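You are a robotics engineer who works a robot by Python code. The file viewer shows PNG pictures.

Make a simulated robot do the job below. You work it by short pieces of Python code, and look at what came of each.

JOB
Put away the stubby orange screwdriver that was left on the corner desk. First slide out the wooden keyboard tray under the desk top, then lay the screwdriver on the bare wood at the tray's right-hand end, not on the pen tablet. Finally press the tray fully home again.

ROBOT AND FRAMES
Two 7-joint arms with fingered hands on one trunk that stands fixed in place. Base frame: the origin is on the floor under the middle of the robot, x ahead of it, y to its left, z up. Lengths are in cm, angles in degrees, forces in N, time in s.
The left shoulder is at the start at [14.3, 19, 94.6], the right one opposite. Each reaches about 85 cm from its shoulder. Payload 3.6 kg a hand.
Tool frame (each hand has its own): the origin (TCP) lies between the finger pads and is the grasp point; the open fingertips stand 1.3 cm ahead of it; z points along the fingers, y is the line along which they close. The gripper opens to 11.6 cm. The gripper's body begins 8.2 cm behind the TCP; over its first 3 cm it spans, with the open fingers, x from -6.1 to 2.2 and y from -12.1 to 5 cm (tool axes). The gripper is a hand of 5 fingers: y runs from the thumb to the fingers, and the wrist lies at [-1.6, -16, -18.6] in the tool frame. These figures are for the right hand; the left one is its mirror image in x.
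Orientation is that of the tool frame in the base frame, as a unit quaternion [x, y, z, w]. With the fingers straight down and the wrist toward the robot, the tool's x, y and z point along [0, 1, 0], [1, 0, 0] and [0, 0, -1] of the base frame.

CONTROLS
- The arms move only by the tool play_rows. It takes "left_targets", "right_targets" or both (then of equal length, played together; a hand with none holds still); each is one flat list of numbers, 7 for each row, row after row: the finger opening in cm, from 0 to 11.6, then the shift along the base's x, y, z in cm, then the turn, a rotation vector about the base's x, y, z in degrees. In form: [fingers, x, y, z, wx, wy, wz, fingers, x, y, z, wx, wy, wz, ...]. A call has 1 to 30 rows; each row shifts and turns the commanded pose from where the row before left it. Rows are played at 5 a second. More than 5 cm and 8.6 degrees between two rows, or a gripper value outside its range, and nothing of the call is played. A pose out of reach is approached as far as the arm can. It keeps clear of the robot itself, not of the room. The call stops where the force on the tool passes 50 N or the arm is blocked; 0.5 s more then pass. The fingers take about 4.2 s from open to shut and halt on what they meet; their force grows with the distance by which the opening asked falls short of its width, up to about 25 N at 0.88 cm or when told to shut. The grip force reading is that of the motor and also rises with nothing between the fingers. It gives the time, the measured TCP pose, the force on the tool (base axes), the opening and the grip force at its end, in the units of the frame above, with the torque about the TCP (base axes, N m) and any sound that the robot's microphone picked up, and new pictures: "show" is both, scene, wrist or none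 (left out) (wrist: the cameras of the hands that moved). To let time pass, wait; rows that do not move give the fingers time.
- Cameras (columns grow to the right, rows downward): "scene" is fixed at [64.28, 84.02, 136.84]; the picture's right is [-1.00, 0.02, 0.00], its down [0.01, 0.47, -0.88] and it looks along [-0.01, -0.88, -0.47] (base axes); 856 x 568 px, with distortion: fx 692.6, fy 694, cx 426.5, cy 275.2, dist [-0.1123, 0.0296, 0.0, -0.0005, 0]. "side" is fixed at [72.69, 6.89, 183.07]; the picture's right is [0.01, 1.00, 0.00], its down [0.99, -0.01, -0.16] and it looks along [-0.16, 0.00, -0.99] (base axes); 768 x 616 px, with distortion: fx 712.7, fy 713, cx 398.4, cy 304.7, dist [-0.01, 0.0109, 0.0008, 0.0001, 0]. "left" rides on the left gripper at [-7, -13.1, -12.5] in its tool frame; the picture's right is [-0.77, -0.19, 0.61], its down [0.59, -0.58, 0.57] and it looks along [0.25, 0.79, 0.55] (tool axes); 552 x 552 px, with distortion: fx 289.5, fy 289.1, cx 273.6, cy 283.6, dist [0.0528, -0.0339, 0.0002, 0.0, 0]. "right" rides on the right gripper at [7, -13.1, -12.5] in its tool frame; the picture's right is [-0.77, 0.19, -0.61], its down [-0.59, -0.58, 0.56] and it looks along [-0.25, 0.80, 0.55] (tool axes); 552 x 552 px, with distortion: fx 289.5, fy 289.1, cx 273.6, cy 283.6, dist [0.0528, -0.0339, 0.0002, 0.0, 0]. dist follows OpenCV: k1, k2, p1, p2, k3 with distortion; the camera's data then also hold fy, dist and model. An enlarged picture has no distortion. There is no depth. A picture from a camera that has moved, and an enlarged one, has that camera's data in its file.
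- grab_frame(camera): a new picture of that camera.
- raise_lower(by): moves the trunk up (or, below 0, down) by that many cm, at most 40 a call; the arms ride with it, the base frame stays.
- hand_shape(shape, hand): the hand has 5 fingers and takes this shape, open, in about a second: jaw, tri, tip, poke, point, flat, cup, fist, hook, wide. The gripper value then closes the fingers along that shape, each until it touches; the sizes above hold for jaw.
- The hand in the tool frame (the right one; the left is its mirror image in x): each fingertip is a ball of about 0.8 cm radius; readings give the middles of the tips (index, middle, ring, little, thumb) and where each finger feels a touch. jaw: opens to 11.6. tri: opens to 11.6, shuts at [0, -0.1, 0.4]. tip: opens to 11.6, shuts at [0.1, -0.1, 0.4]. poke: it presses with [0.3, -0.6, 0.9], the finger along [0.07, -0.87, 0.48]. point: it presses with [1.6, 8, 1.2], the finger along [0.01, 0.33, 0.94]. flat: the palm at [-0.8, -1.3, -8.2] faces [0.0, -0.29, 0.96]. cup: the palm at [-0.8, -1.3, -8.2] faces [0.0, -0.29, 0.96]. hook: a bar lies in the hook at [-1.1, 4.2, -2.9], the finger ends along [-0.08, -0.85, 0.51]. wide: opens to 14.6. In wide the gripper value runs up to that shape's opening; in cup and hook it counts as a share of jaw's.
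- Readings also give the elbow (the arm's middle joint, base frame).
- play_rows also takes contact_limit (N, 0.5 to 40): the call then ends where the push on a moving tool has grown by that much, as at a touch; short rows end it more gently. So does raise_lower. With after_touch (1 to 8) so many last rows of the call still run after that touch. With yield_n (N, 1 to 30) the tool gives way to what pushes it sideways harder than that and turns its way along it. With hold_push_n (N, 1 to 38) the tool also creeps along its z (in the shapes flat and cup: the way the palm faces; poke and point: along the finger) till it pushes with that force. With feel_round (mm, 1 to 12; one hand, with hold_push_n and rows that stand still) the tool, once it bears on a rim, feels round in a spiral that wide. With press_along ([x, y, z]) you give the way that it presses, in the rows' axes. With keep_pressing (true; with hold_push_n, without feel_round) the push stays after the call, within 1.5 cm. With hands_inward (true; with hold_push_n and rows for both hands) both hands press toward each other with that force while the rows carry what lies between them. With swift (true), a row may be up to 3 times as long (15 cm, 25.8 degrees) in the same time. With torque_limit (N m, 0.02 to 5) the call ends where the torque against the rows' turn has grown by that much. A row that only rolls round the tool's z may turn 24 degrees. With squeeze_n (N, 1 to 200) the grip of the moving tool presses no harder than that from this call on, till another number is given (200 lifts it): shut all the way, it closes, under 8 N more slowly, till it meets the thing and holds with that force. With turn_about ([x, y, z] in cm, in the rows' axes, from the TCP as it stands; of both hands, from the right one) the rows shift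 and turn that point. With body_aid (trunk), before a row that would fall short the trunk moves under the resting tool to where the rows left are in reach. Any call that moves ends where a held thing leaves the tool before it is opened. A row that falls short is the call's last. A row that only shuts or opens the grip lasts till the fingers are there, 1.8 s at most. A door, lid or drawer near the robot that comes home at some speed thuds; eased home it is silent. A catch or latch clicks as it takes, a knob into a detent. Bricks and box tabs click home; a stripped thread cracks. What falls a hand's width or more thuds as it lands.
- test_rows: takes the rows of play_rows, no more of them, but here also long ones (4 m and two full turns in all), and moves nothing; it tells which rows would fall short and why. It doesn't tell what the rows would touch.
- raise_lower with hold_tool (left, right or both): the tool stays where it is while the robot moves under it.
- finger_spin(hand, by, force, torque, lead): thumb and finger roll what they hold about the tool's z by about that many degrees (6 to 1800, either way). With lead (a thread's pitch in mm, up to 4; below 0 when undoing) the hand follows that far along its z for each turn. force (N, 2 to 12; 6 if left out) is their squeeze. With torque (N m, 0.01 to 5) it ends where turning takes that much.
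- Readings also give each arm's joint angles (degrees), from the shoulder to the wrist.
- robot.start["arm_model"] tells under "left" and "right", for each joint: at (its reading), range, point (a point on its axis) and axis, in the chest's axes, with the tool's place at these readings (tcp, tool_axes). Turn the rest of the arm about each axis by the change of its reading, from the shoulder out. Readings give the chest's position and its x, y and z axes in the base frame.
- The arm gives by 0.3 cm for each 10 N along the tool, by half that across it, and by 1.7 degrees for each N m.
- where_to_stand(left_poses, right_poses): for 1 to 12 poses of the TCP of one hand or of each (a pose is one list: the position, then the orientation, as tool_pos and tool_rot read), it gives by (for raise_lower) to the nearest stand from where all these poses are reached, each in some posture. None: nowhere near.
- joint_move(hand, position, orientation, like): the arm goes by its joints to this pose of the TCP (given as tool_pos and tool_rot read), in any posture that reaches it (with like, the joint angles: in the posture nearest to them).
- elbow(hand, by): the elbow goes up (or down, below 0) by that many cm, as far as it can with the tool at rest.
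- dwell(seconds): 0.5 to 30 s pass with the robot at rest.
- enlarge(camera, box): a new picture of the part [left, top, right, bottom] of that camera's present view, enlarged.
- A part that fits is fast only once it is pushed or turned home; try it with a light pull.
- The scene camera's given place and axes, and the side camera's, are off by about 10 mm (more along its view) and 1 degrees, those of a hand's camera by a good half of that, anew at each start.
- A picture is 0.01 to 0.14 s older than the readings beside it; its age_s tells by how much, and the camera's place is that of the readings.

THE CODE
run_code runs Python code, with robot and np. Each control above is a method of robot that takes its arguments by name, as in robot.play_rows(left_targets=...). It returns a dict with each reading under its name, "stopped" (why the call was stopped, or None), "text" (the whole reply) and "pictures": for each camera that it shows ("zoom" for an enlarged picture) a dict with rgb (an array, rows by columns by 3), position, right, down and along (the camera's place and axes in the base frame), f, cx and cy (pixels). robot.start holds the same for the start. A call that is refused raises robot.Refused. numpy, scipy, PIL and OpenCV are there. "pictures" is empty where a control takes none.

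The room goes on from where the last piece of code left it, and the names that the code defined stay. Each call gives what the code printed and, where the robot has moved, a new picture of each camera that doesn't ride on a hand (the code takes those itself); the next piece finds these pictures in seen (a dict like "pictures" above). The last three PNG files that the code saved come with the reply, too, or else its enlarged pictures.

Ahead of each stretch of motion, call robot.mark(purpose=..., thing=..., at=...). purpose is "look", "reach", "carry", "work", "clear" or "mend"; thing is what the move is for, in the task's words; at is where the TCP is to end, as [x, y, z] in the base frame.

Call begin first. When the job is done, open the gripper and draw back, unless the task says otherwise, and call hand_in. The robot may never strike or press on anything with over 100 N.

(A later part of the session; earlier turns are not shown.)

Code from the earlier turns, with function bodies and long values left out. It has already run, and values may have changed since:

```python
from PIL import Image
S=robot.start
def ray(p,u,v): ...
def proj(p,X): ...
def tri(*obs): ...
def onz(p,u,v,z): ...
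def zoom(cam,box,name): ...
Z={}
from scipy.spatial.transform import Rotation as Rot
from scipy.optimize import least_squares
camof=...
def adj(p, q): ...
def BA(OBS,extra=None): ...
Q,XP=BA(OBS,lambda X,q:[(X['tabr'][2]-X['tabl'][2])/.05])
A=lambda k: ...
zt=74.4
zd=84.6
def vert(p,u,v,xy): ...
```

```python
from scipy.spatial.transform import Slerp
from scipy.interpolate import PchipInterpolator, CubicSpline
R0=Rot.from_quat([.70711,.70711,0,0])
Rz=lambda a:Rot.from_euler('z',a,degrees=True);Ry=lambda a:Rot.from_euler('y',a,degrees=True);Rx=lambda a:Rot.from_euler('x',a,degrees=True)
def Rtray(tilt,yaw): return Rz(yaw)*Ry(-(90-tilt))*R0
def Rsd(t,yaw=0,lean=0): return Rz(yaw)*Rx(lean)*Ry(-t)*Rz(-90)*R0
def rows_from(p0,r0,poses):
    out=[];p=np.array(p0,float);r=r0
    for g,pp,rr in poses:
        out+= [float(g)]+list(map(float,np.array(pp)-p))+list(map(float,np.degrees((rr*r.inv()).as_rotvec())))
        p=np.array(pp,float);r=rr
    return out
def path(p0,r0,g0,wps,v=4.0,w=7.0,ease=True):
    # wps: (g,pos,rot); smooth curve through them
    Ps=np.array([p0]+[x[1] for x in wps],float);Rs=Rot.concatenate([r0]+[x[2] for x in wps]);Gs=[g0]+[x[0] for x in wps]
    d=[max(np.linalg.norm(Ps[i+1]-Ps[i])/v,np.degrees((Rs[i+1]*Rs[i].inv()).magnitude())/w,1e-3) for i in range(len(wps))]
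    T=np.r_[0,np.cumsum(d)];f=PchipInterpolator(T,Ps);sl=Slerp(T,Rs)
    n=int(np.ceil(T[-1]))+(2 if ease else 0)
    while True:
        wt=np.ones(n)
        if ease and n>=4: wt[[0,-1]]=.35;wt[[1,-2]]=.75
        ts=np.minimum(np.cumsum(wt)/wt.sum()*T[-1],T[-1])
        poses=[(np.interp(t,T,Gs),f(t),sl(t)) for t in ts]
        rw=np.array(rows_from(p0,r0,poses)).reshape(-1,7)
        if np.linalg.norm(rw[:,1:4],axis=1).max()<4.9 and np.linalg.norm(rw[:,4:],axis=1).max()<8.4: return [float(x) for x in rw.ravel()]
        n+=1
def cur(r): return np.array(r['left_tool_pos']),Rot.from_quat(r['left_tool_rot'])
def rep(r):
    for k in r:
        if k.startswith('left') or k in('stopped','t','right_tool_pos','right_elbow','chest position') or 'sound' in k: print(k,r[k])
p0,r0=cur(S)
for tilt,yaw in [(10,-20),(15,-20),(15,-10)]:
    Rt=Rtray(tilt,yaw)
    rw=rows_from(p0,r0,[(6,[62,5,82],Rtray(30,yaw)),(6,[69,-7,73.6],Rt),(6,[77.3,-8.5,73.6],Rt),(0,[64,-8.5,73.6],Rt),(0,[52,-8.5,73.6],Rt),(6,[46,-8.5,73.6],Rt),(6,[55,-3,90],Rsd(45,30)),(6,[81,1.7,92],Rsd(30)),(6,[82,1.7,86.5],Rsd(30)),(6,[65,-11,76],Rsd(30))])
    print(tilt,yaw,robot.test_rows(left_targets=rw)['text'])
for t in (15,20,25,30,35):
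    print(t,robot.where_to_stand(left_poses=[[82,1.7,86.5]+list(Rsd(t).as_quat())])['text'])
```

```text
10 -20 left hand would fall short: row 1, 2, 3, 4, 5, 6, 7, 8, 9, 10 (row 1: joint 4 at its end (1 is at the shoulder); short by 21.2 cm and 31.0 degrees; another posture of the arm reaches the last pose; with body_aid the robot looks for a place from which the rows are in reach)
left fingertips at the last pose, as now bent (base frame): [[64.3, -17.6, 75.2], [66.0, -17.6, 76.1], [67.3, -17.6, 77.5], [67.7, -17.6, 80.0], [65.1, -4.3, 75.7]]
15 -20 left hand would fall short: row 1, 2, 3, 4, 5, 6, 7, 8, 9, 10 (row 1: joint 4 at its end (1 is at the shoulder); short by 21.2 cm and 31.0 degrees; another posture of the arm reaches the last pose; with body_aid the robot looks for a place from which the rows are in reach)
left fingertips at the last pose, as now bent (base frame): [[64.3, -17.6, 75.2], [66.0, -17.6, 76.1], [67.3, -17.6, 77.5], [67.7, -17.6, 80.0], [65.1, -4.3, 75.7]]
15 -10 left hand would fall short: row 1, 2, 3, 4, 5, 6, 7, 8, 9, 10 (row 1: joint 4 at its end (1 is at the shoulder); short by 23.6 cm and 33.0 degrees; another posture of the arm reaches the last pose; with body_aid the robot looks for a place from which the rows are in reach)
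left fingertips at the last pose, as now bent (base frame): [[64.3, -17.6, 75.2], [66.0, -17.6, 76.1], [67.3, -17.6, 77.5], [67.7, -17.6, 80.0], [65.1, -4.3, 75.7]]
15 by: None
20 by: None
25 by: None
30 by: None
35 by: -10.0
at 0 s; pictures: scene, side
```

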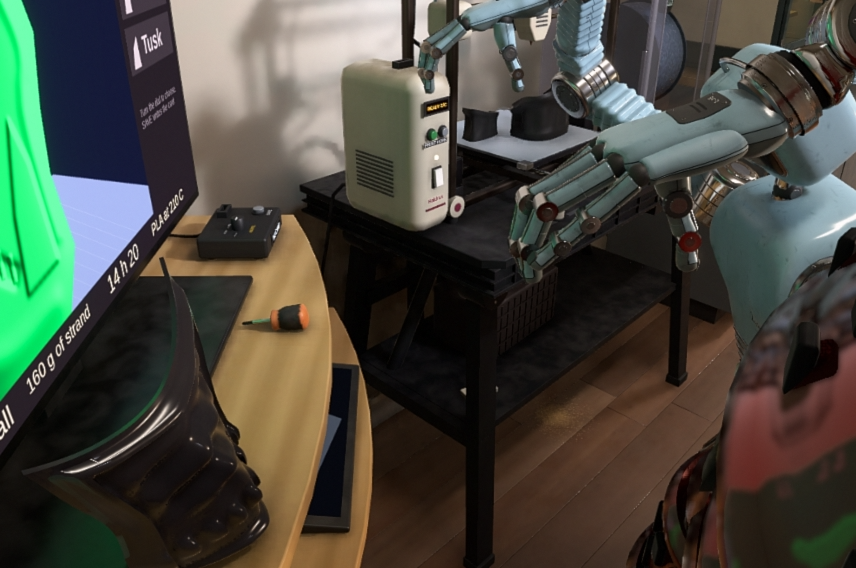

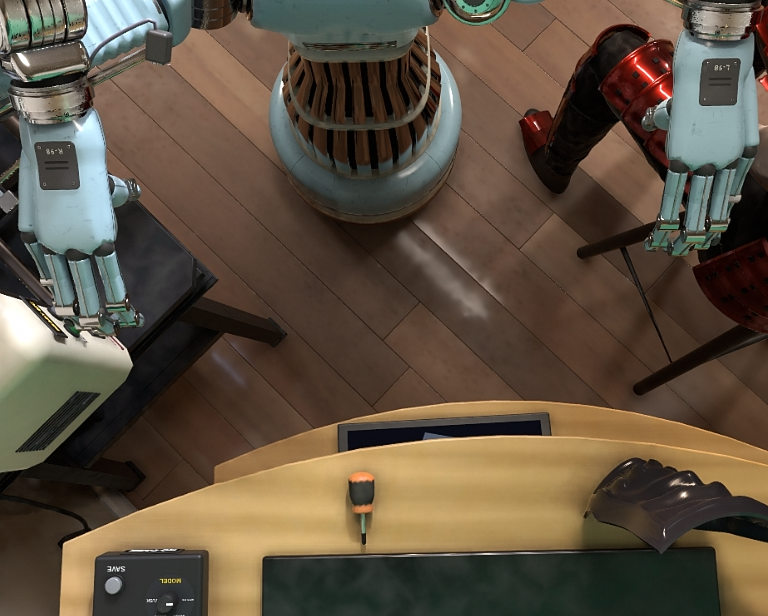

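```python
AM=S['arm_model'];CH=np.array(S['chest position']);CA=np.array(S['chest axes']).T
def rod(a,t):
    K=np.array([[0,-a[2],a[1]],[a[2],0,-a[0]],[-a[1],a[0],0]]);return np.eye(3)+np.sin(t)*K+(1-np.cos(t))*K@K
def fk(h,q,jac=False):
    m=AM[h];R=np.eye(3);t=np.zeros(3);pts=[];axs=[]
    for i in range(7):
        p=np.array(m['point'][i]);a=np.array(m['axis'][i]);a=a/np.linalg.norm(a)
        pts.append(CH+CA@(R@p+t));axs.append(CA@R@a)
        Ri=rod(a,np.radians(q[i]-m['at'][i]));t=R@(p-Ri@p)+t;R=R@Ri
    tcp=CH+CA@(R@np.array(m['tcp'])+t);Rt=CA@R@np.array(m['tool_axes']).T
    if jac:
        J=np.array([np.r_[np.cross(a,tcp-p),a] for p,a in zip(pts,axs)]).T
        return tcp,Rt,np.array(pts),J
    return tcp,Rt,np.array(pts)
np.set_printoptions(suppress=True,precision=2,linewidth=150)
for h in('left','right'):
    tcp,Rt,pts=fk(h,S[h+'_joint angles']);print(h,tcp,'\n',pts,'\nwrist in tool',Rt.T@(pts[5]-tcp))
    q=list(S[h+'_joint angles'])
    for e in (2,10,20,30,144):
        q[3]=e;pts=fk(h,q)[2];print(e,np.linalg.norm(pts[5]-pts[1]))
def ik(h,p,r,q0,wreg=1e-3):
    lo,hi=np.array(AM[h]['range']).T
    def f(q):
        t,R,_=fk(h,q);return np.r_[t-p,np.degrees(Rot.from_matrix(R@r.as_matrix().T).as_rotvec())*.4,wreg*(q-q0)]
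    s=least_squares(f,np.clip(q0,lo+.1,hi-.1),bounds=(lo,hi),max_nfev=60);return s.x,np.linalg.norm(s.fun[:6])
rw=path(p0,r0,11.6,[(6,[62,5,82],Rtray(30,-20)),(6,[69,-7,73.6],Rtray(15,-20)),(6,[77.3,-8.5,73.6],Rtray(15,-20))])
print(len(rw)//7,robot.test_rows(left_targets=rw)['text'])
def sim(h,rw,p,r,q,every=2):
    p=np.array(p,float);q=np.array(q,float);rw=np.array(rw).reshape(-1,7)
    for i,x in enumerate(rw):
        p=p+x[1:4];r=Rot.from_rotvec(np.radians(x[4:]))*r
        q,e=ik(h,p,r,q);pts=fk(h,q)[2]
        if i%every==0 or i==len(rw)-1:print(i+1,p,q.round(0),round(e,1),'elb',pts[3].round(0),'wr',pts[5].round(0))
    return q
sim('left',rw,p0,r0,S['left_joint angles'])
```

```text
left [ 49.09  34.25 111.83] 
 [[ 12.32  12.53  94.32]
 [ 14.27  19.04  94.61]
 [ 13.76  27.38  98.84]
 [ 14.45  45.9  110.74]
 [ 20.48  44.34 118.13]
 [ 33.09  35.83 130.46]
 [ 37.17  35.84 126.78]] 
wrist in tool [  1.62 -16.01 -18.63]
2 60.08594479325615
10 60.27371940455616
20 60.096156921804265
30 59.46193737485244
144 24.19427747553662
right [ 56.23 -20.2  113.42] 
 [[ 12.32 -12.39  94.33]
 [ 14.93 -18.28  96.51]
 [ 20.7  -24.95  99.65]
 [ 34.79 -38.85 109.32]
 [ 37.81 -34.65 117.48]
 [ 40.24 -21.84 132.08]
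 [ 44.33 -21.82 128.4 ]] 
wrist in tool [ -1.63 -16.02 -18.64]
2 60.08138262848828
10 60.2697980919081
20 60.0930908028839
30 59.45978164078626
144 24.202596677212743
20 left hand would fall short: row 7, 8, 9, 10, 11, 12, 13, 14 (row 7: joint 4 at its end (1 is at the shoulder); short by 1.9 cm and 3.0 degrees; another posture of the arm reaches the last pose; with body_aid the robot looks for a place from which the rows are in reach)
left fingertips at the last pose, as now bent (base frame): [[78.9, -10.1, 79.9], [79.6, -8.3, 79.9], [79.7, -6.4, 80.0], [78.5, -4.3, 80.6], [75.9, -8.0, 67.1]]
1 [ 49.53  33.31 110.73] [ 65. 114.  10. 103. 104. -90.  30.] 0.0 elb [ 16.  47. 108.] wr [ 33.  35. 129.]
3 [ 50.96  29.17 105.63] [ 55.  91.  29. 122.  85. -97.  41.] 0.0 elb [23. 49. 99.] wr [ 32.  32. 121.]
5 [ 52.88  24.31 100.12] [ 47.  77.  31. 139.  69. -90.  47.] 0.0 elb [25. 48. 91.] wr [ 32.  29. 112.]
7 [55.05 19.32 94.91] [-57. 104.  90. 144.  29. -46.  89.] 0.7 elb [ 15.  49. 105.] wr [ 33.  26. 103.]
9 [57.44 14.21 90.  ] [-66. 120.  76. 144. -16. -60. 118.] 0.5 elb [ 24.  46. 104.] wr [35. 22. 93.]
11 [59.98  9.01 85.35] [-66. 142.  59. 134. -38. -81. 132.] 0.0 elb [ 33.  40. 102.] wr [37. 18. 84.]
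13 [62.64  3.63 80.89] [-66. 147.  55. 125. -47. -76. 139.] 5.3 elb [ 35.  38. 102.] wr [41. 18. 81.]
15 [65.45 -2.89 75.91] [-66. 147.  58. 121. -49. -65. 141.] 13.1 elb [ 35.  38. 102.] wr [43. 18. 82.]
17 [69.37 -7.15 73.6 ] [-66. 147.  60. 117. -51. -58. 143.] 18.8 elb [ 35.  38. 102.] wr [45. 18. 83.]
19 [75.77 -8.45 73.6 ] [-66. 147.  64. 111. -49. -51. 145.] 21.6 elb [ 35.  38. 102.] wr [48. 19. 85.]
20 [77.3 -8.5 73.6] [-66. 147.  65. 110. -49. -49. 146.] 22.2 elb [ 35.  38. 102.] wr [49. 19. 85.]
at 0 s; pictures: scene, side
```

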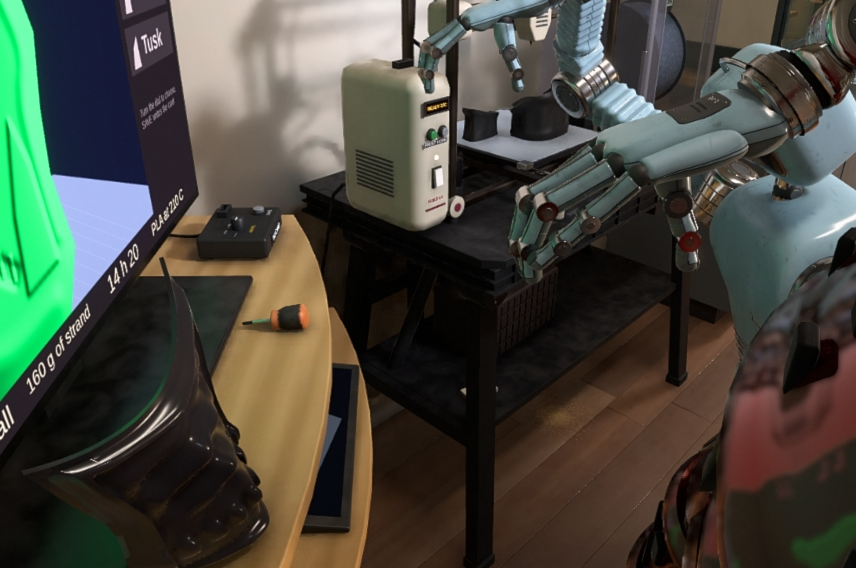

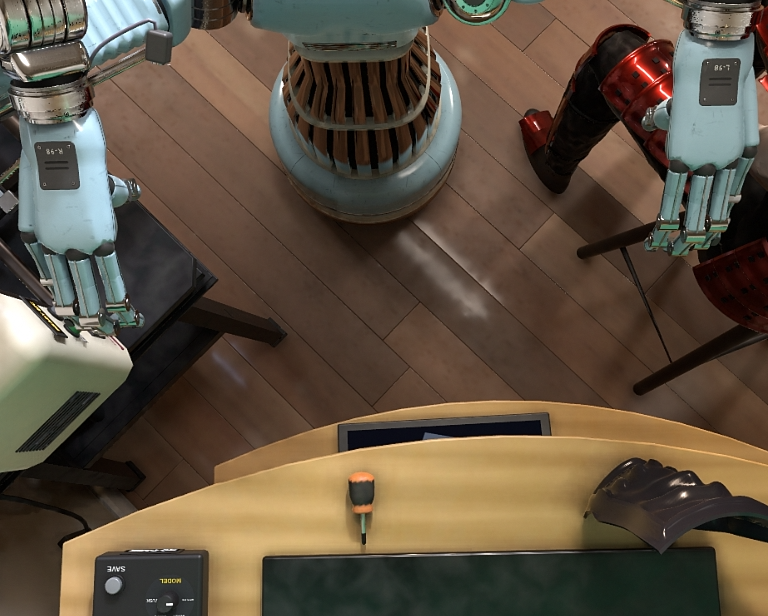

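```python
def ik(h,p,r,q0,n=40):
    lo,hi=np.array(AM[h]['range']).T;q=np.array(q0,float)
    for i in range(n):
        t,R,_,J=fk(h,q,True)
        e=np.r_[p-t,Rot.from_matrix(r.as_matrix()@R.T).as_rotvec()*25];J=J.copy();J[3:]*=25
        dq=np.degrees(J.T@np.linalg.solve(J@J.T+2*np.eye(6),e));m=np.abs(dq).max()
        if m>6:dq*=6/m
        q=np.clip(q+dq,lo,hi)
    return q,np.linalg.norm(e)
Rt=Rtray(15,-20)
W1=[(9,[60,22,102],Rtray(68,-6)),(7,[65,8,87],Rtray(38,-14)),(6,[68,-5.5,74.5],Rt),(6,[77.3,-8.5,73.6],Rt)]
rw=path(p0,r0,11.6,W1)
print(len(rw)//7,robot.test_rows(left_targets=rw)['text'])
q1=sim('left',rw,p0,r0,S['left_joint angles'])
W2=[(0,[64,-8.5,73.6],Rt),(0,[52,-8.5,73.6],Rt),(6,[47,-6.5,73.6],Rt)]
rw2=path(W1[-1][1],Rt,6,W2);q2=sim('left',rw2,W1[-1][1],Rt,q1)
for t,yaw in[(25,10),(30,5),(30,10),(35,0),(35,10)]:
    W3=[(6,[48,-5,82],Rtray(35,-30)),(6,[60,-2,90],Rsd(40,45)),(6,[77,1.7,92],Rsd(t,yaw)),(6,[81.7,1.7,86.7],Rsd(t,yaw))]
    print(t,yaw,robot.test_rows(left_targets=rows_from(p0,r0,W1+W2+W3))['text'])
rw3=path(W2[-1][1],Rt,6,W3);q3=sim('left',rw3,W2[-1][1],Rt,q2)
```

```text
20 left hand would fall short: row 12, 13, 14, 15, 16, 17, 18, 19, 20 (row 12: joint 1, 2 at its end (1 is at the shoulder); short by 1.1 cm and 1.0 degrees; another posture of the arm reaches the last pose; with body_aid the robot looks for a place from which the rows are in reach)
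left fingertips at the last pose, as now bent (base frame): [[78.9, -10.0, 79.9], [79.6, -8.2, 79.9], [79.7, -6.4, 80.0], [78.5, -4.2, 80.5], [75.9, -8.0, 67.1]]
1 [ 50.21  33.29 111.21] [ 59. 120.  10. 100. 108. -84.  28.] 0.0 elb [ 15.  46. 110.] wr [ 34.  35. 129.]
3 [ 54.62  29.1  108.09] [ 57. 116.   8. 112.  98. -71.  38.] 0.0 elb [ 16.  47. 109.] wr [ 36.  32. 124.]
5 [ 58.64  24.26 104.03] [ 45. 120.   8. 123.  83. -52.  54.] 0.0 elb [ 17.  46. 110.] wr [ 38.  28. 117.]
7 [61.25 19.37 99.42] [ 21. 125.  17. 132.  45. -41.  90.] 0.0 elb [ 19.  44. 112.] wr [ 39.  24. 108.]
9 [63.11 14.44 93.99] [-13. 134.  33. 136.   2. -55. 128.] 0.0 elb [ 25.  41. 113.] wr [40. 20. 99.]
11 [64.61  9.39 88.42] [-45. 147.  48. 130. -21. -77. 138.] 0.1 elb [ 34.  37. 108.] wr [41. 17. 89.]
13 [65.81  3.75 82.66] [-66. 147.  60. 119. -38. -91. 135.] 14.6 elb [ 35.  38. 102.] wr [44. 18. 83.]
15 [66.76 -2.25 76.81] [ -66.  147.   54.  112.  -47. -115.  135.] 35.8 elb [ 35.  38. 102.] wr [46. 22. 81.]
17 [68.92 -6.26 74.23] [ -66.  147.   56.  105.  -52. -115.  134.] 44.0 elb [ 35.  38. 102.] wr [50. 23. 82.]
19 [75.68 -8.26 73.62] [ -66.  147.   56.   97.  -47. -115.  138.] 51.6 elb [ 35.  38. 102.] wr [53. 25. 83.]
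20 [77.3 -8.5 73.6] [ -66.  147.   56.   95.  -46. -115.  140.] 53.2 elb [ 35.  38. 102.] wr [53. 26. 83.]
1 [75.99 -8.5  73.6 ] [ -66.  147.   56.   96.  -47. -115.  138.] 52.0 elb [ 35.  38. 102.] wr [53. 25. 83.]
3 [69.44 -8.5  73.6 ] [ -66.  147.   57.  105.  -51. -115.  131.] 46.8 elb [ 35.  38. 102.] wr [50. 23. 82.]
5 [61.95 -8.5  73.6 ] [ -66.  147.   59.  114.  -59. -115.  120.] 42.4 elb [ 35.  38. 102.] wr [46. 19. 82.]
7 [54.41 -8.5  73.6 ] [ -66.  147.   60.  125.  -71. -115.   99.] 41.4 elb [ 35.  38. 102.] wr [41. 17. 83.]
9 [48.19 -7.16 73.6 ] [ -66.  147.   59.  132.  -92. -115.   67.] 47.1 elb [ 35.  38. 102.] wr [38. 16. 83.]
10 [47.  -6.5 73.6] [ -66.  147.   59.  132. -102. -115.   51.] 51.7 elb [ 35.  38. 102.] wr [38. 16. 83.]
25 10 left hand would fall short: row 8, 9, 10, 11 (row 8: joint 4 at its end (1 is at the shoulder); short by 0.8 cm and 2.0 degrees; another posture of the arm reaches the last pose; with body_aid the robot looks for a place from which the rows are in reach)
left fingertips at the last pose, as now bent (base frame): [[82.1, -4.9, 85.9], [83.8, -4.6, 86.7], [85.2, -4.3, 87.9], [85.8, -4.2, 90.4], [80.6, 8.4, 86.4]]
30 5 left hand would fall short: row 8, 9, 10 (row 8: joint 4 at its end (1 is at the shoulder); short by 0.8 cm and 2.0 degrees; another posture of the arm reaches the last pose; with body_aid the robot looks for a place from which the rows are in reach)
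left fingertips at the last pose, as now bent (base frame): [[81.6, -4.9, 85.9], [83.2, -4.7, 86.8], [84.6, -4.6, 88.2], [84.9, -4.6, 90.7], [81.2, 8.4, 86.4]]
30 10 left hand would fall short: row 8, 9, 10, 11 (row 8: joint 4 at its end (1 is at the shoulder); short by 0.8 cm and 2.0 degrees; another posture of the arm reaches the last pose; with body_aid the robot looks for a place from which the rows are in reach)
left fingertips at the last pose, as now bent (base frame): [[82.2, -4.9, 85.9], [83.8, -4.6, 86.8], [85.1, -4.3, 88.2], [85.5, -4.3, 90.7], [80.6, 8.4, 86.4]]
35 0 left hand would fall short: row 8, 9, 10 (row 8: joint 4 at its end (1 is at the shoulder); short by 0.8 cm and 2.0 degrees; another posture of the arm reaches the last pose; with body_aid the robot looks for a place from which the rows are in reach)
left fingertips at the last pose, as now bent (base frame): [[81.1, -4.9, 85.8], [82.7, -4.9, 86.9], [83.9, -4.9, 88.4], [84.0, -4.9, 90.9], [81.8, 8.4, 86.4]]
35 10 left hand would fall short: row 8, 9, 10 (row 8: joint 4 at its end (1 is at the shoulder); short by 0.8 cm and 2.0 degrees; another posture of the arm reaches the last pose; with body_aid the robot looks for a place from which the rows are in reach)
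left fingertips at the last pose, as now bent (base frame): [[82.3, -4.8, 85.8], [83.8, -4.6, 86.9], [85.0, -4.4, 88.4], [85.1, -4.3, 90.9], [80.6, 8.4, 86.4]]
1 [47.03 -6.33 74.63] [ -66.  147.   59.  134. -105. -115.   44.] 53.6 elb [ 35.  38. 102.] wr [37. 16. 84.]
3 [47.48 -5.52 79.54] [ -66.  147.   62.  144.  -78. -115.   73.] 39.3 elb [ 35.  38. 102.] wr [32. 14. 85.]
5 [48.38 -4.74 82.96] [ -66.  147.   61.  144.  -42. -104.  112.] 20.2 elb [ 35.  38. 102.] wr [32. 15. 85.]
7 [49.92 -4.13 85.19] [-66. 147.  75. 144. -18. -87. 100.] 12.9 elb [ 35.  38. 102.] wr [33. 12. 90.]
9 [52.16 -3.61 86.96] [-64. 147.  88. 144.   7. -78.  85.] 6.6 elb [ 35.  37. 104.] wr [33. 10. 95.]
11 [54.99 -3.06 88.37] [-54. 147.  90. 137.  29. -71.  70.] 5.5 elb [ 35.  36. 107.] wr [ 36.   8. 101.]
13 [58.32 -2.38 89.53] [-47. 147.  90. 126.  47. -68.  52.] 8.5 elb [ 34.  36. 109.] wr [ 40.   8. 105.]
15 [62.62 -1.3  90.56] [-48. 147.  90. 114.  57. -56.  31.] 7.1 elb [ 34.  36. 109.] wr [ 45.   9. 107.]
17 [69.45  0.53 91.51] [-53. 147.  90.  95.  81. -36.  -8.] 5.7 elb [ 34.  36. 108.] wr [ 54.  15. 108.]
19 [76.33  1.68 91.99] [-60. 147.  96.  68. 122. -40. -63.] 14.5 elb [ 35.  37. 106.] wr [ 61.  26. 111.]
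21 [80.87  1.7  88.04] [-63. 147.  93.  58. 133. -39. -77.] 22.0 elb [ 35.  37. 104.] wr [ 63.  32. 108.]
22 [81.7  1.7 86.7] [-64. 147.  92.  56. 135. -38. -79.] 23.4 elb [ 35.  37. 104.] wr [ 64.  33. 107.]
at 0 s; pictures: scene, side
```

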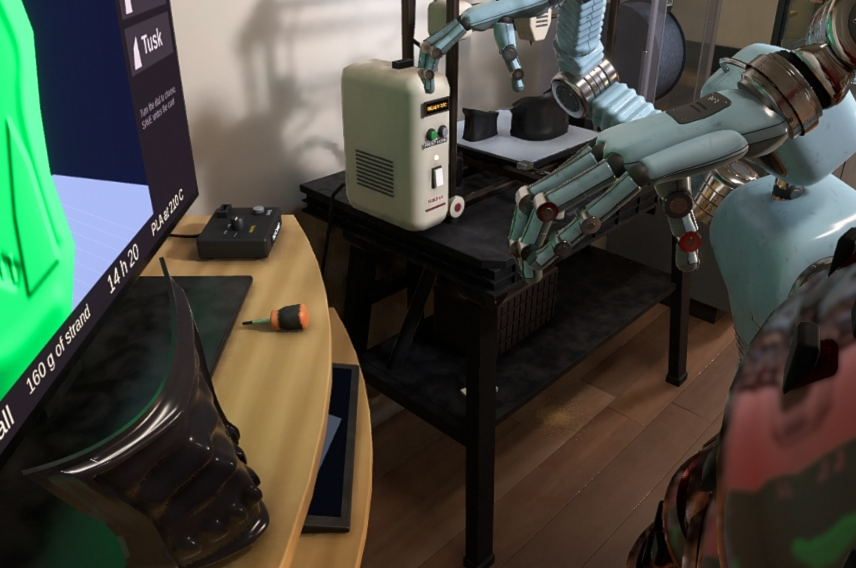

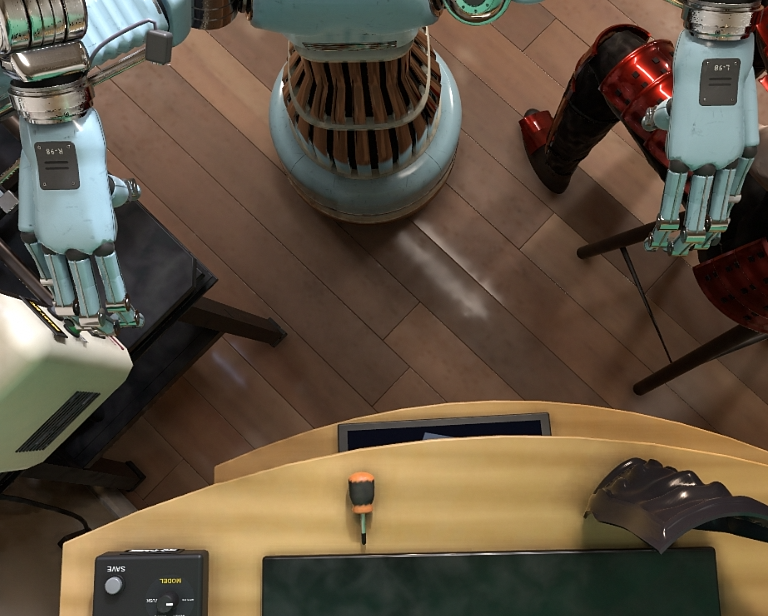

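```python
print(tri((A('r'),607,410),(A('s'),452,522)),tri((A('r'),690,503),(A('s'),395,458)),proj(A('s'),[66.9,68.2,0]))
print('skin',tri((A('r'),735,300),(A('s'),275,545)))
print('sode',tri((A('SC'),630,560),(A('s'),235,405)),tri((A('SC'),660,510),(A('s'),155,397)))
Z['v']=zoom('side',[560,0,768,340],'v')
for Wx in ([(10,[56,31,102],Rtray(75,-4)),(8,[63,20,89],Rtray(50,-11)),(6,[66,5,78],Rtray(25,-18)),(6,[69,-5.5,73.9],Rt)],
           [(10,[58,28,100],Rtray(80,-4)),(8,[64,16,87],Rtray(55,-11)),(6,[66,3,77],Rtray(25,-18)),(6,[69,-5.5,73.9],Rt)],
           [(10,[55,24,104],Rtray(85,-4)),(8,[62,10,90],Rtray(60,-11)),(6,[66,-1,78],Rtray(30,-18)),(6,[69,-5.5,73.9],Rt)]):
    rw=path(p0,r0,11.6,Wx+[(6,[77.3,-8.5,73.6],Rt)])
    print(len(rw)//7,robot.test_rows(left_targets=rw)['text'])
    q1=sim('left',rw,p0,r0,S['left_joint angles'])
```

```text
(array([47.39, 59.63, 59.97]), [0.1, 0.1]) (array([58.2 , 69.11, 56.77]), [0.48, 0.48]) [[505.99 448.7 ]]
skin (array([44.66, 57.14, 94.57]), [0.8, 0.8])
sode (array([ 51.81,  55.43, 101.81]), [0.45, 0.45]) (array([ 51.68,  57.1 , 108.07]), [0.57, 0.57])
v (614, 768, 3)
20 every row is in reach
left fingertips at the last pose, as now bent (base frame): [[78.9, -10.1, 79.9], [79.6, -8.3, 79.9], [79.7, -6.4, 80.1], [78.4, -4.3, 80.6], [75.9, -8.0, 67.1]]
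1 [ 50.09  33.94 110.66] [ 64. 116.   7. 101. 105. -87.  28.] 0.0 elb [ 16.  47. 109.] wr [ 34.  36. 129.]
3 [ 53.93  32.37 105.23] [ 57.  89.  25. 115.  81. -97.  33.] 0.0 elb [25. 48. 98.] wr [ 35.  35. 121.]
5 [57.58 29.53 99.39] [ 45.  74.  29. 128.  64. -88.  33.] 0.0 elb [26. 48. 89.] wr [ 36.  33. 112.]
7 [60.8  24.97 93.84] [ 38.  60.  21. 136.  44. -73.  33.] 0.0 elb [25. 45. 81.] wr [ 38.  30. 102.]
9 [63.11 19.67 88.69] [ 32.  45.   8. 138.  21. -57.  31.] 0.0 elb [23. 40. 73.] wr [40. 26. 92.]
11 [64.39 13.9  83.78] [ 26.  29.  -2. 132.   2. -35.  27.] 0.0 elb [20. 33. 67.] wr [41. 21. 83.]
13 [65.47  7.52 79.39] [ 23.  13.  -8. 118. -11.  -9.  23.] 0.0 elb [18. 25. 64.] wr [43. 16. 74.]
15 [66.94  0.36 75.88] [ 25.  -2.  -8. 100. -17.  13.  16.] 0.0 elb [18. 17. 63.] wr [46.  9. 68.]
17 [69.36 -5.86 73.86] [ 34. -11.  -4.  79. -18.  31.   9.] 0.0 elb [21. 11. 65.] wr [49.  3. 63.]
19 [75.66 -8.3  73.61] [ 49. -12.   4.  59. -16.  38.   5.] 0.0 elb [28. 10. 68.] wr [55.  1. 63.]
20 [77.3 -8.5 73.6] [ 53. -11.   6.  52. -15.  40.   4.] 0.0 elb [30.  9. 69.] wr [57.  1. 63.]
20 every row is in reach
left fingertips at the last pose, as now bent (base frame): [[78.9, -10.1, 79.9], [79.6, -8.3, 79.9], [79.7, -6.4, 80.0], [78.5, -4.3, 80.6], [75.9, -8.0, 67.1]]
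1 [ 50.15  33.74 110.75] [ 60. 119.   9. 100. 107. -85.  27.] 0.0 elb [ 15.  46. 110.] wr [ 34.  35. 129.]
3 [ 54.23  31.4  105.66] [ 61. 101.  12. 111.  90. -88.  35.] 0.0 elb [ 21.  48. 103.] wr [ 37.  34. 123.]
5 [ 58.  28. 100.] [ 54.  93.  11. 121.  77. -81.  41.] 0.0 elb [24. 49. 99.] wr [ 39.  31. 116.]
7 [61.01 23.54 94.41] [ 46.  83.   7. 132.  55. -71.  50.] 0.0 elb [25. 48. 93.] wr [ 40.  28. 106.]
9 [63.35 18.22 89.05] [ 43.  69.  -6. 137.  26. -64.  55.] 0.0 elb [27. 46. 85.] wr [41. 24. 97.]
11 [64.6  12.82 84.12] [ 36.  51. -16. 135.  -6. -51.  56.] 0.0 elb [25. 41. 75.] wr [41. 20. 87.]
13 [65.3   7.15 79.51] [ 28.  29. -19. 122. -38. -26.  61.] 0.0 elb [21. 32. 67.] wr [42. 15. 77.]
15 [66.51  0.7  75.96] [ 24. -11.   0. 102. -61.  18.  53.] 0.0 elb [16. 12. 64.] wr [45. 10. 68.]
17 [69.36 -5.84 73.86] [ 35. -23.  13.  80. -49.  39.  28.] 0.0 elb [21.  6. 67.] wr [49.  3. 63.]
19 [75.65 -8.32 73.61] [ 51. -21.  23.  59. -44.  43.  19.] 0.0 elb [28.  6. 70.] wr [55.  1. 63.]
20 [77.3 -8.5 73.6] [ 56. -19.  26.  53. -42.  45.  16.] 0.0 elb [30.  6. 71.] wr [57.  1. 63.]
20 left hand would fall short: row 12, 13, 14, 15, 16, 17, 18, 19, 20 (row 12: joint 1, 2 at its end (1 is at the shoulder); short by 0.7 cm and 1.0 degrees; another posture of the arm reaches the last pose; with body_aid the robot looks for a place from which the rows are in reach)
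left fingertips at the last pose, as now bent (base frame): [[78.9, -10.1, 79.9], [79.6, -8.3, 79.9], [79.7, -6.4, 80.0], [78.4, -4.3, 80.5], [75.9, -8.0, 67.1]]
1 [ 49.86  33.12 111.08] [ 58. 121.  10. 100. 110. -84.  28.] 0.0 elb [ 15.  46. 111.] wr [ 34.  35. 130.]
3 [ 52.7   28.19 107.44] [ 50. 123.  12. 109. 107. -72.  36.] 0.0 elb [ 15.  45. 112.] wr [ 36.  31. 125.]
5 [ 55.66  22.76 102.9 ] [ 39. 128.  14. 119. 100. -55.  48.] 0.0 elb [ 15.  44. 114.] wr [ 38.  26. 119.]
7 [58.42 17.54 97.87] [ 25. 134.  16. 131.  69. -39.  80.] 0.0 elb [ 17.  41. 116.] wr [ 38.  22. 111.]
9 [60.92 12.47 92.6 ] [ -4. 139.  33. 136.  27. -48. 117.] 0.0 elb [ 24.  39. 116.] wr [ 39.  18. 103.]
11 [62.95  7.48 87.28] [-38. 147.  50. 133.  -2. -69. 131.] 0.2 elb [ 33.  36. 111.] wr [40. 14. 93.]
13 [64.55  2.56 81.76] [-66. 147.  64. 123. -28. -85. 130.] 12.0 elb [ 35.  38. 102.] wr [43. 16. 85.]
15 [66.47 -1.96 77.01] [ -66.  147.   55.  114.  -43. -108.  136.] 31.7 elb [ 35.  38. 102.] wr [45. 20. 81.]
17 [69.41 -5.8  73.85] [ -66.  147.   55.  104.  -51. -115.  135.] 44.2 elb [ 35.  38. 102.] wr [50. 24. 82.]
19 [75.67 -8.14 73.61] [ -66.  147.   56.   96.  -47. -115.  138.] 51.5 elb [ 35.  38. 102.] wr [53. 25. 83.]
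20 [77.3 -8.5 73.6] [ -66.  147.   56.   95.  -46. -115.  140.] 53.2 elb [ 35.  38. 102.] wr [53. 26. 83.]
at 0 s; pictures: scene, side, v.png
```

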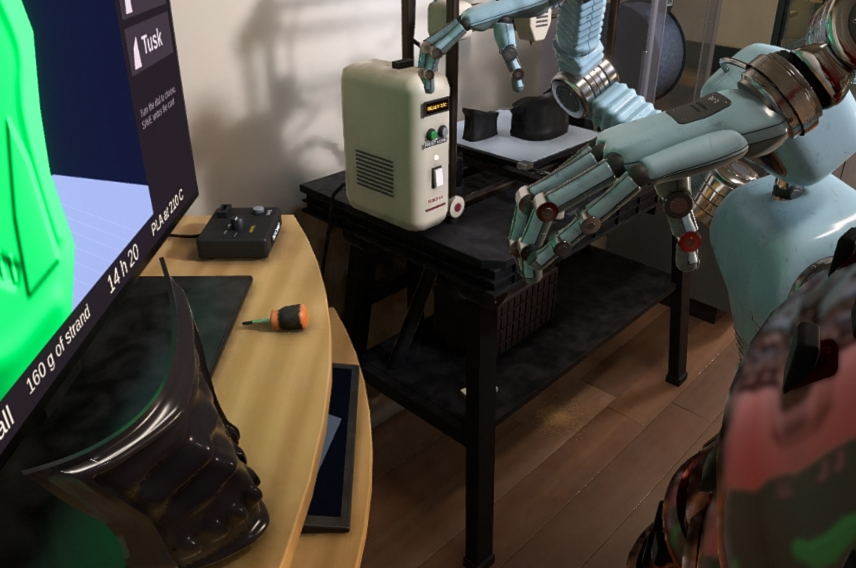

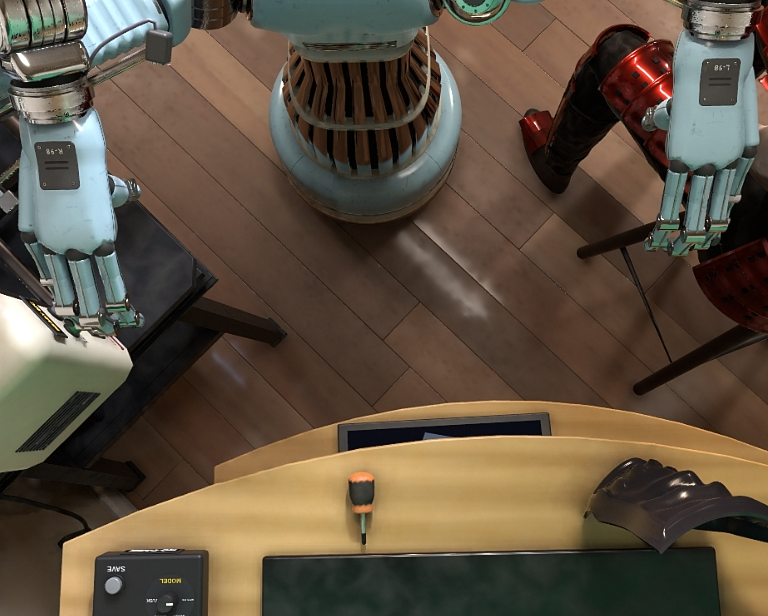

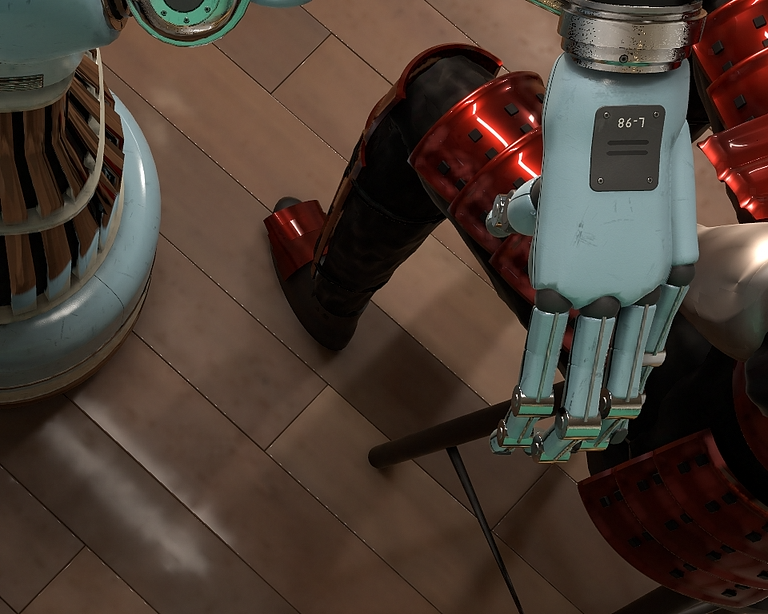

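```python
W1=[(10,[56,31,102],Rtray(75,-4)),(8,[63,20,89],Rtray(50,-11)),(6,[66,5,78],Rtray(25,-18)),(6,[69,-5.5,73.9],Rt),(6,[77.3,-8.5,73.6],Rt)]
W2=[(0,[64,-8.5,73.6],Rt),(0,[56,-8.5,73.6],Rt),(0,[52,-8.5,73.6],Rt),(6,[47,-6.5,73.6],Rt)]
for t,yaw in[(25,10),(30,5),(30,10),(35,0)]:
    W3=[(6,[47,-8,82],Rtray(35,-20)),(6,[58,-8,90],Rsd(40,45)),(6,[76,1.7,92],Rsd(t,yaw)),(6,[81.7,1.7,86.7],Rsd(t,yaw)),(6,[78,1.7,92],Rsd(t,yaw)),(6,[68,-9,88],Rsd(t,yaw)),(6,[64,-11,76],Rsd(t,yaw))]
    print(t,yaw,robot.test_rows(left_targets=rows_from(p0,r0,W1+W2+W3))['text'])
q1=sim('left',path(p0,r0,11.6,W1),p0,r0,S['left_joint angles'],30)
q2=sim('left',path(W1[-1][1],Rt,6,W2),W1[-1][1],Rt,q1)
q3=sim('left',path(W2[-1][1],Rt,6,W3),W2[-1][1],Rt,q2)
```

```text
25 10 left hand would fall short: row 11, 12, 13 (row 11: joint 4 at its end (1 is at the shoulder); short by 12.0 cm and 57.0 degrees; another posture of the arm reaches the last pose; with body_aid the robot looks for a place from which the rows are in reach)
left fingertips at the last pose, as now bent (base frame): [[64.4, -17.6, 75.2], [66.1, -17.3, 76.0], [67.5, -17.0, 77.2], [68.1, -16.9, 79.7], [62.9, -4.3, 75.7]]
30 5 left hand would fall short: row 11, 12, 13 (row 11: joint 4 at its end (1 is at the shoulder); short by 12.0 cm and 57.0 degrees; another posture of the arm reaches the last pose; with body_aid the robot looks for a place from which the rows are in reach)
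left fingertips at the last pose, as now bent (base frame): [[63.9, -17.6, 75.2], [65.5, -17.4, 76.1], [66.9, -17.3, 77.5], [67.2, -17.3, 80.0], [63.5, -4.3, 75.7]]
30 10 left hand would fall short: row 11, 12, 13 (row 11: joint 4 at its end (1 is at the shoulder); short by 12.0 cm and 57.0 degrees; another posture of the arm reaches the last pose; with body_aid the robot looks for a place from which the rows are in reach)
left fingertips at the last pose, as now bent (base frame): [[64.5, -17.6, 75.2], [66.1, -17.3, 76.1], [67.4, -17.0, 77.5], [67.8, -17.0, 80.0], [62.9, -4.3, 75.7]]
35 0 left hand would fall short: row 11, 12, 13 (row 11: joint 4 at its end (1 is at the shoulder); short by 12.0 cm and 57.0 degrees; another posture of the arm reaches the last pose; with body_aid the robot looks for a place from which the rows are in reach)
left fingertips at the last pose, as now bent (base frame): [[63.4, -17.6, 75.1], [65.0, -17.6, 76.2], [66.2, -17.6, 77.7], [66.3, -17.6, 80.2], [64.1, -4.3, 75.7]]
1 [ 50.09  33.94 110.66] [ 64. 116.   7. 101. 105. -87.  28.] 0.0 elb [ 16.  47. 109.] wr [ 34.  36. 129.]
20 [77.3 -8.5 73.6] [ 53. -11.   6.  52. -15.  40.   4.] 0.0 elb [30.  9. 69.] wr [57.  1. 63.]
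1 [75.99 -8.5  73.6 ] [ 50. -12.   4.  57. -16.  39.   5.] 0.0 elb [29.  9. 69.] wr [56.  1. 63.]
3 [69.44 -8.5  73.6 ] [ 35. -14.  -3.  76. -19.  33.   6.] 0.0 elb [22.  9. 66.] wr [49.  1. 63.]
5 [61.96 -8.5  73.6 ] [ 20. -15. -12.  91. -22.  30.   6.] 0.0 elb [14. 10. 64.] wr [42.  1. 63.]
7 [54.46 -8.5  73.6 ] [  5. -15. -20. 102. -24.  31.   5.] 0.0 elb [ 7. 10. 65.] wr [34.  1. 63.]
9 [48.18 -7.24 73.6 ] [ -7. -12. -26. 110. -25.  34.   4.] 0.0 elb [ 1. 11. 66.] wr [28.  2. 63.]
10 [47.  -6.5 73.6] [ -9. -11. -27. 112. -25.  35.   5.] 0.0 elb [-0. 12. 67.] wr [27.  3. 63.]
1 [47.   -6.73 74.77] [-10. -11. -29. 116. -26.  29.   5.] 0.0 elb [-1. 12. 67.] wr [26.  3. 65.]
3 [47.   -7.8  80.23] [ -9.  -9. -40. 134. -31.  -4.   6.] 0.0 elb [-0. 13. 66.] wr [25.  2. 75.]
5 [47.23 -8.   83.51] [  3. -10. -45. 144. -31. -38.  -4.] 0.8 elb [ 5. 12. 65.] wr [25.  2. 83.]
7 [48.64 -8.   85.75] [ 15. -20. -43. 144. -27. -63. -23.] 3.2 elb [11.  6. 66.] wr [27.  1. 89.]
9 [51.04 -8.   87.48] [ 38. -23. -33. 144. -28. -88. -29.] 0.0 elb [21.  4. 68.] wr [30.  1. 96.]
11 [54.06 -8.   88.81] [  57.  -23.  -21.  135.  -27. -104.  -35.] 0.0 elb [28.  2. 72.] wr [ 34.  -1. 101.]
13 [57.36 -8.   89.83] [  71.  -22.  -13.  122.  -27. -111.  -42.] 0.0 elb [33.  1. 77.] wr [ 38.  -4. 105.]
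15 [61.34 -6.6  90.69] [  77.  -19.    2.  118.  -11. -111.  -53.] 0.0 elb [36.  2. 79.] wr [ 44.   1. 106.]
17 [66.8  -2.61 91.44] [  83.  -10.   19.  107.   10. -111.  -65.] 0.0 elb [40.  6. 81.] wr [ 52.   9. 107.]
19 [72.8   0.99 91.92] [  91.    1.   31.   85.   25. -109.  -79.] 0.0 elb [44. 11. 86.] wr [ 61.  16. 108.]
21 [79.09  1.7  89.85] [ 98.  10.  34.  56.  30. -98. -93.] 0.0 elb [46. 14. 90.] wr [ 70.  18. 106.]
23 [80.29  1.7  89.44] [100.  11.  34.  50.  30. -95. -95.] 0.0 elb [46. 15. 92.] wr [ 71.  18. 106.]
25 [74.9  -0.36 91.54] [  95.    4.   32.   71.   30. -106.  -86.] 0.0 elb [45. 12. 88.] wr [ 66.  16. 108.]
27 [69.51 -7.46 89.2 ] [  88.   -8.   26.   87.   25. -107.  -79.] 0.0 elb [41.  7. 84.] wr [ 60.   9. 105.]
29 [ 66.15 -10.09  84.88] [  79.  -15.   22.   96.   22. -106.  -79.] 0.0 elb [38.  5. 79.] wr [ 57.   6. 101.]
31 [ 64.24 -10.97  77.66] [  67.  -19.   17.  101.   20. -101.  -84.] 0.0 elb [33.  4. 75.] wr [55.  5. 94.]
32 [ 64. -11.  76.] [  65.  -20.   17.  101.   20. -100.  -86.] 0.0 elb [32.  4. 74.] wr [55.  5. 92.]
at 0 s; pictures: scene, side
```

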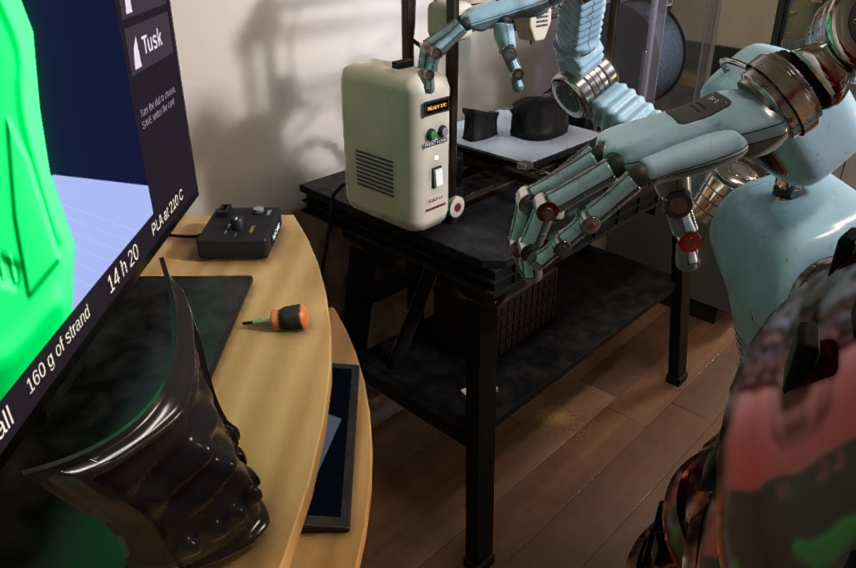

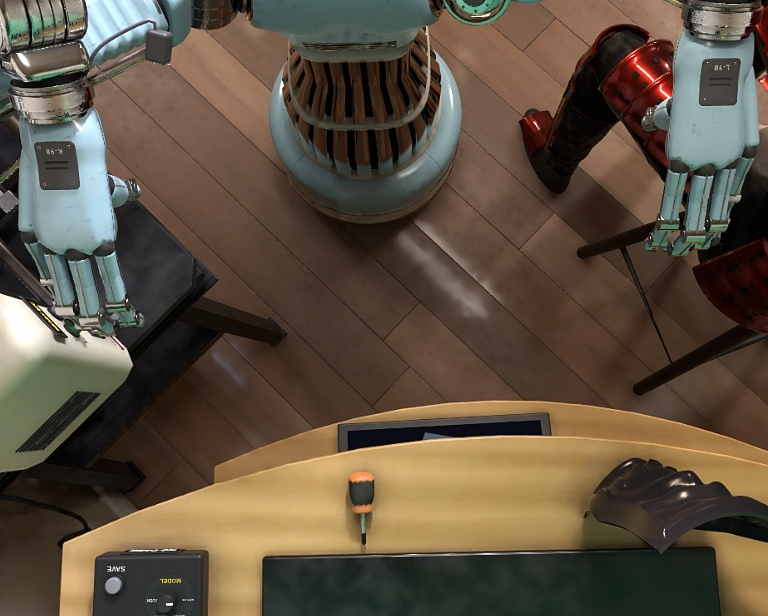

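```python
WR=np.array([1.62,-16.01,-18.63])
def byw(w,r): return np.array(w,float)-r.apply(WR)
def T(W,p=None,r=None): return robot.test_rows(left_targets=rows_from(p0 if p is None else p,r0 if r is None else r,W))['text'].split('\n')[0][:170]
for t,yaw in[(20,10),(25,10),(30,0),(30,5),(30,10),(35,0),(35,10),(40,0)]:
    print(t,yaw,T(W1[:4]+[(6,[68,-5,88],Rtray(60,-35)),(6,[76,1.7,92],Rsd(t,yaw)),(6,[81.7,1.7,86.7],Rsd(t,yaw)),(6,[78,1.7,92],Rsd(t,yaw)),(6,[68,-9,88],Rsd(t,yaw)),(6,[64,-11,76],Rsd(t,yaw))]))
t,yaw=30,5
for mid in ([(6,[47,-8,81],Rtray(18,-20)),(6,[54,-8,86],Rtray(42,-20)),(6,[65,-5,90],Rtray(62,-35))],
            [(6,[47,-8,81],Rtray(18,-15)),(6,[56,-8,88],Rtray(35,-15)),(6,[67,-4,91],Rsd(40,50))]):
    print(T(W1+W2+mid+[(6,[76,1.7,92],Rsd(t,yaw)),(6,[81.7,1.7,86.7],Rsd(t,yaw))]))
```

```text
20 10 every row is in reach
25 10 every row is in reach
30 0 every row is in reach
30 5 every row is in reach
30 10 every row is in reach
35 0 every row is in reach
35 10 every row is in reach
40 0 every row is in reach
left hand would fall short: row 12, 13, 14 (row 12: joint 5 at its end (1 is at the shoulder); short by 8.8 cm and 19.0 degrees; another posture of the arm reaches the la
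left hand would fall short: row 12, 13, 14 (row 12: joint 5, 7 at its end (1 is at the shoulder); short by 7.2 cm and 38.0 degrees; another posture of the arm reaches the
at 0 s; pictures: scene, side
```

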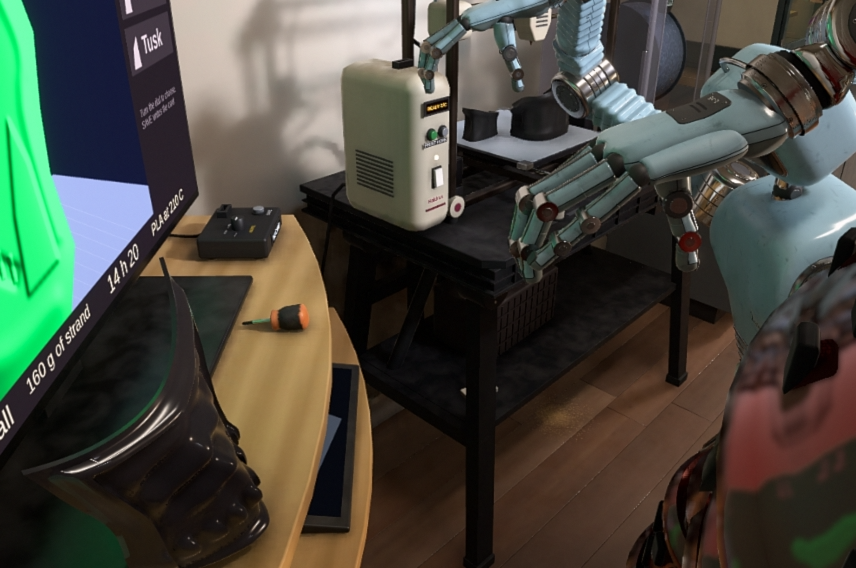

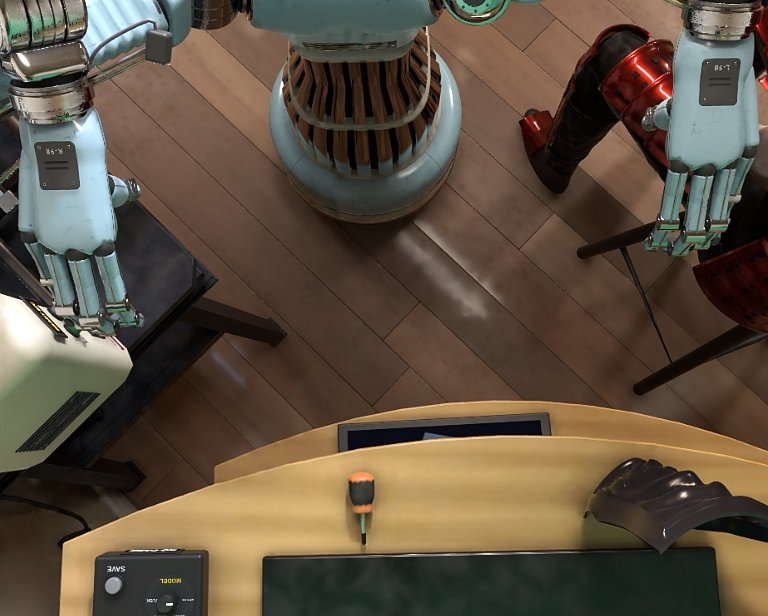

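```python
rw=path(p0,r0,11.6,W1[:4])
print(robot.test_rows(left_targets=rw)['text'])
robot.mark(purpose='reach',thing='keyboard tray',at=[77.3,-8.5,73.6])
r=robot.play_rows(left_targets=rw,show='wrist');rep(r)
Z['L1']=r['pictures']['left'];camof['L1']='left'
Image.fromarray(Z['L1']['rgb']).resize((1104,1104),Image.LANCZOS).save('L1.png')
```

```text
every row is in reach
left fingertips at the last pose, as now bent (base frame): [[70.6, -7.1, 80.2], [71.3, -5.3, 80.2], [71.4, -3.4, 80.3], [70.2, -1.2, 80.8], [67.6, -5.0, 67.4]]
stopped None
t 4.1
left_tool_pos [69.05, -5.58, 73.9]
left_tool_rot [0.649, 0.455, 0.35, 0.5]
left_force [-0.3, -0.7, -0.4]
left_wrist_torque [-0.02, -0.02, 0.05]
left_grip_width 5.96
left_gripper_force 0.0
left_shape jaw
left_fingertips [[-0.95, 3.73, 0.54], [0.99, 3.77, 0.38], [2.7, 3.87, -0.13], [4.36, 4.21, -1.51], [-0.01, -3.79, 0.42]]
left_joint angles [33.4, -5.1, -10.6, 80.5, -1.6, 30.2, -2.2]
left_elbow [21.54, 13.99, 64.74]
right_tool_pos [56.43, -20.37, 113.4]
right_elbow [34.81, -39.11, 109.17]
left joints allow a turn about the tool's z of [200.0, -10.0]
chest position [10.47, 0.06, 95.04]
at 4 s; pictures: scene, side, L1.png
```

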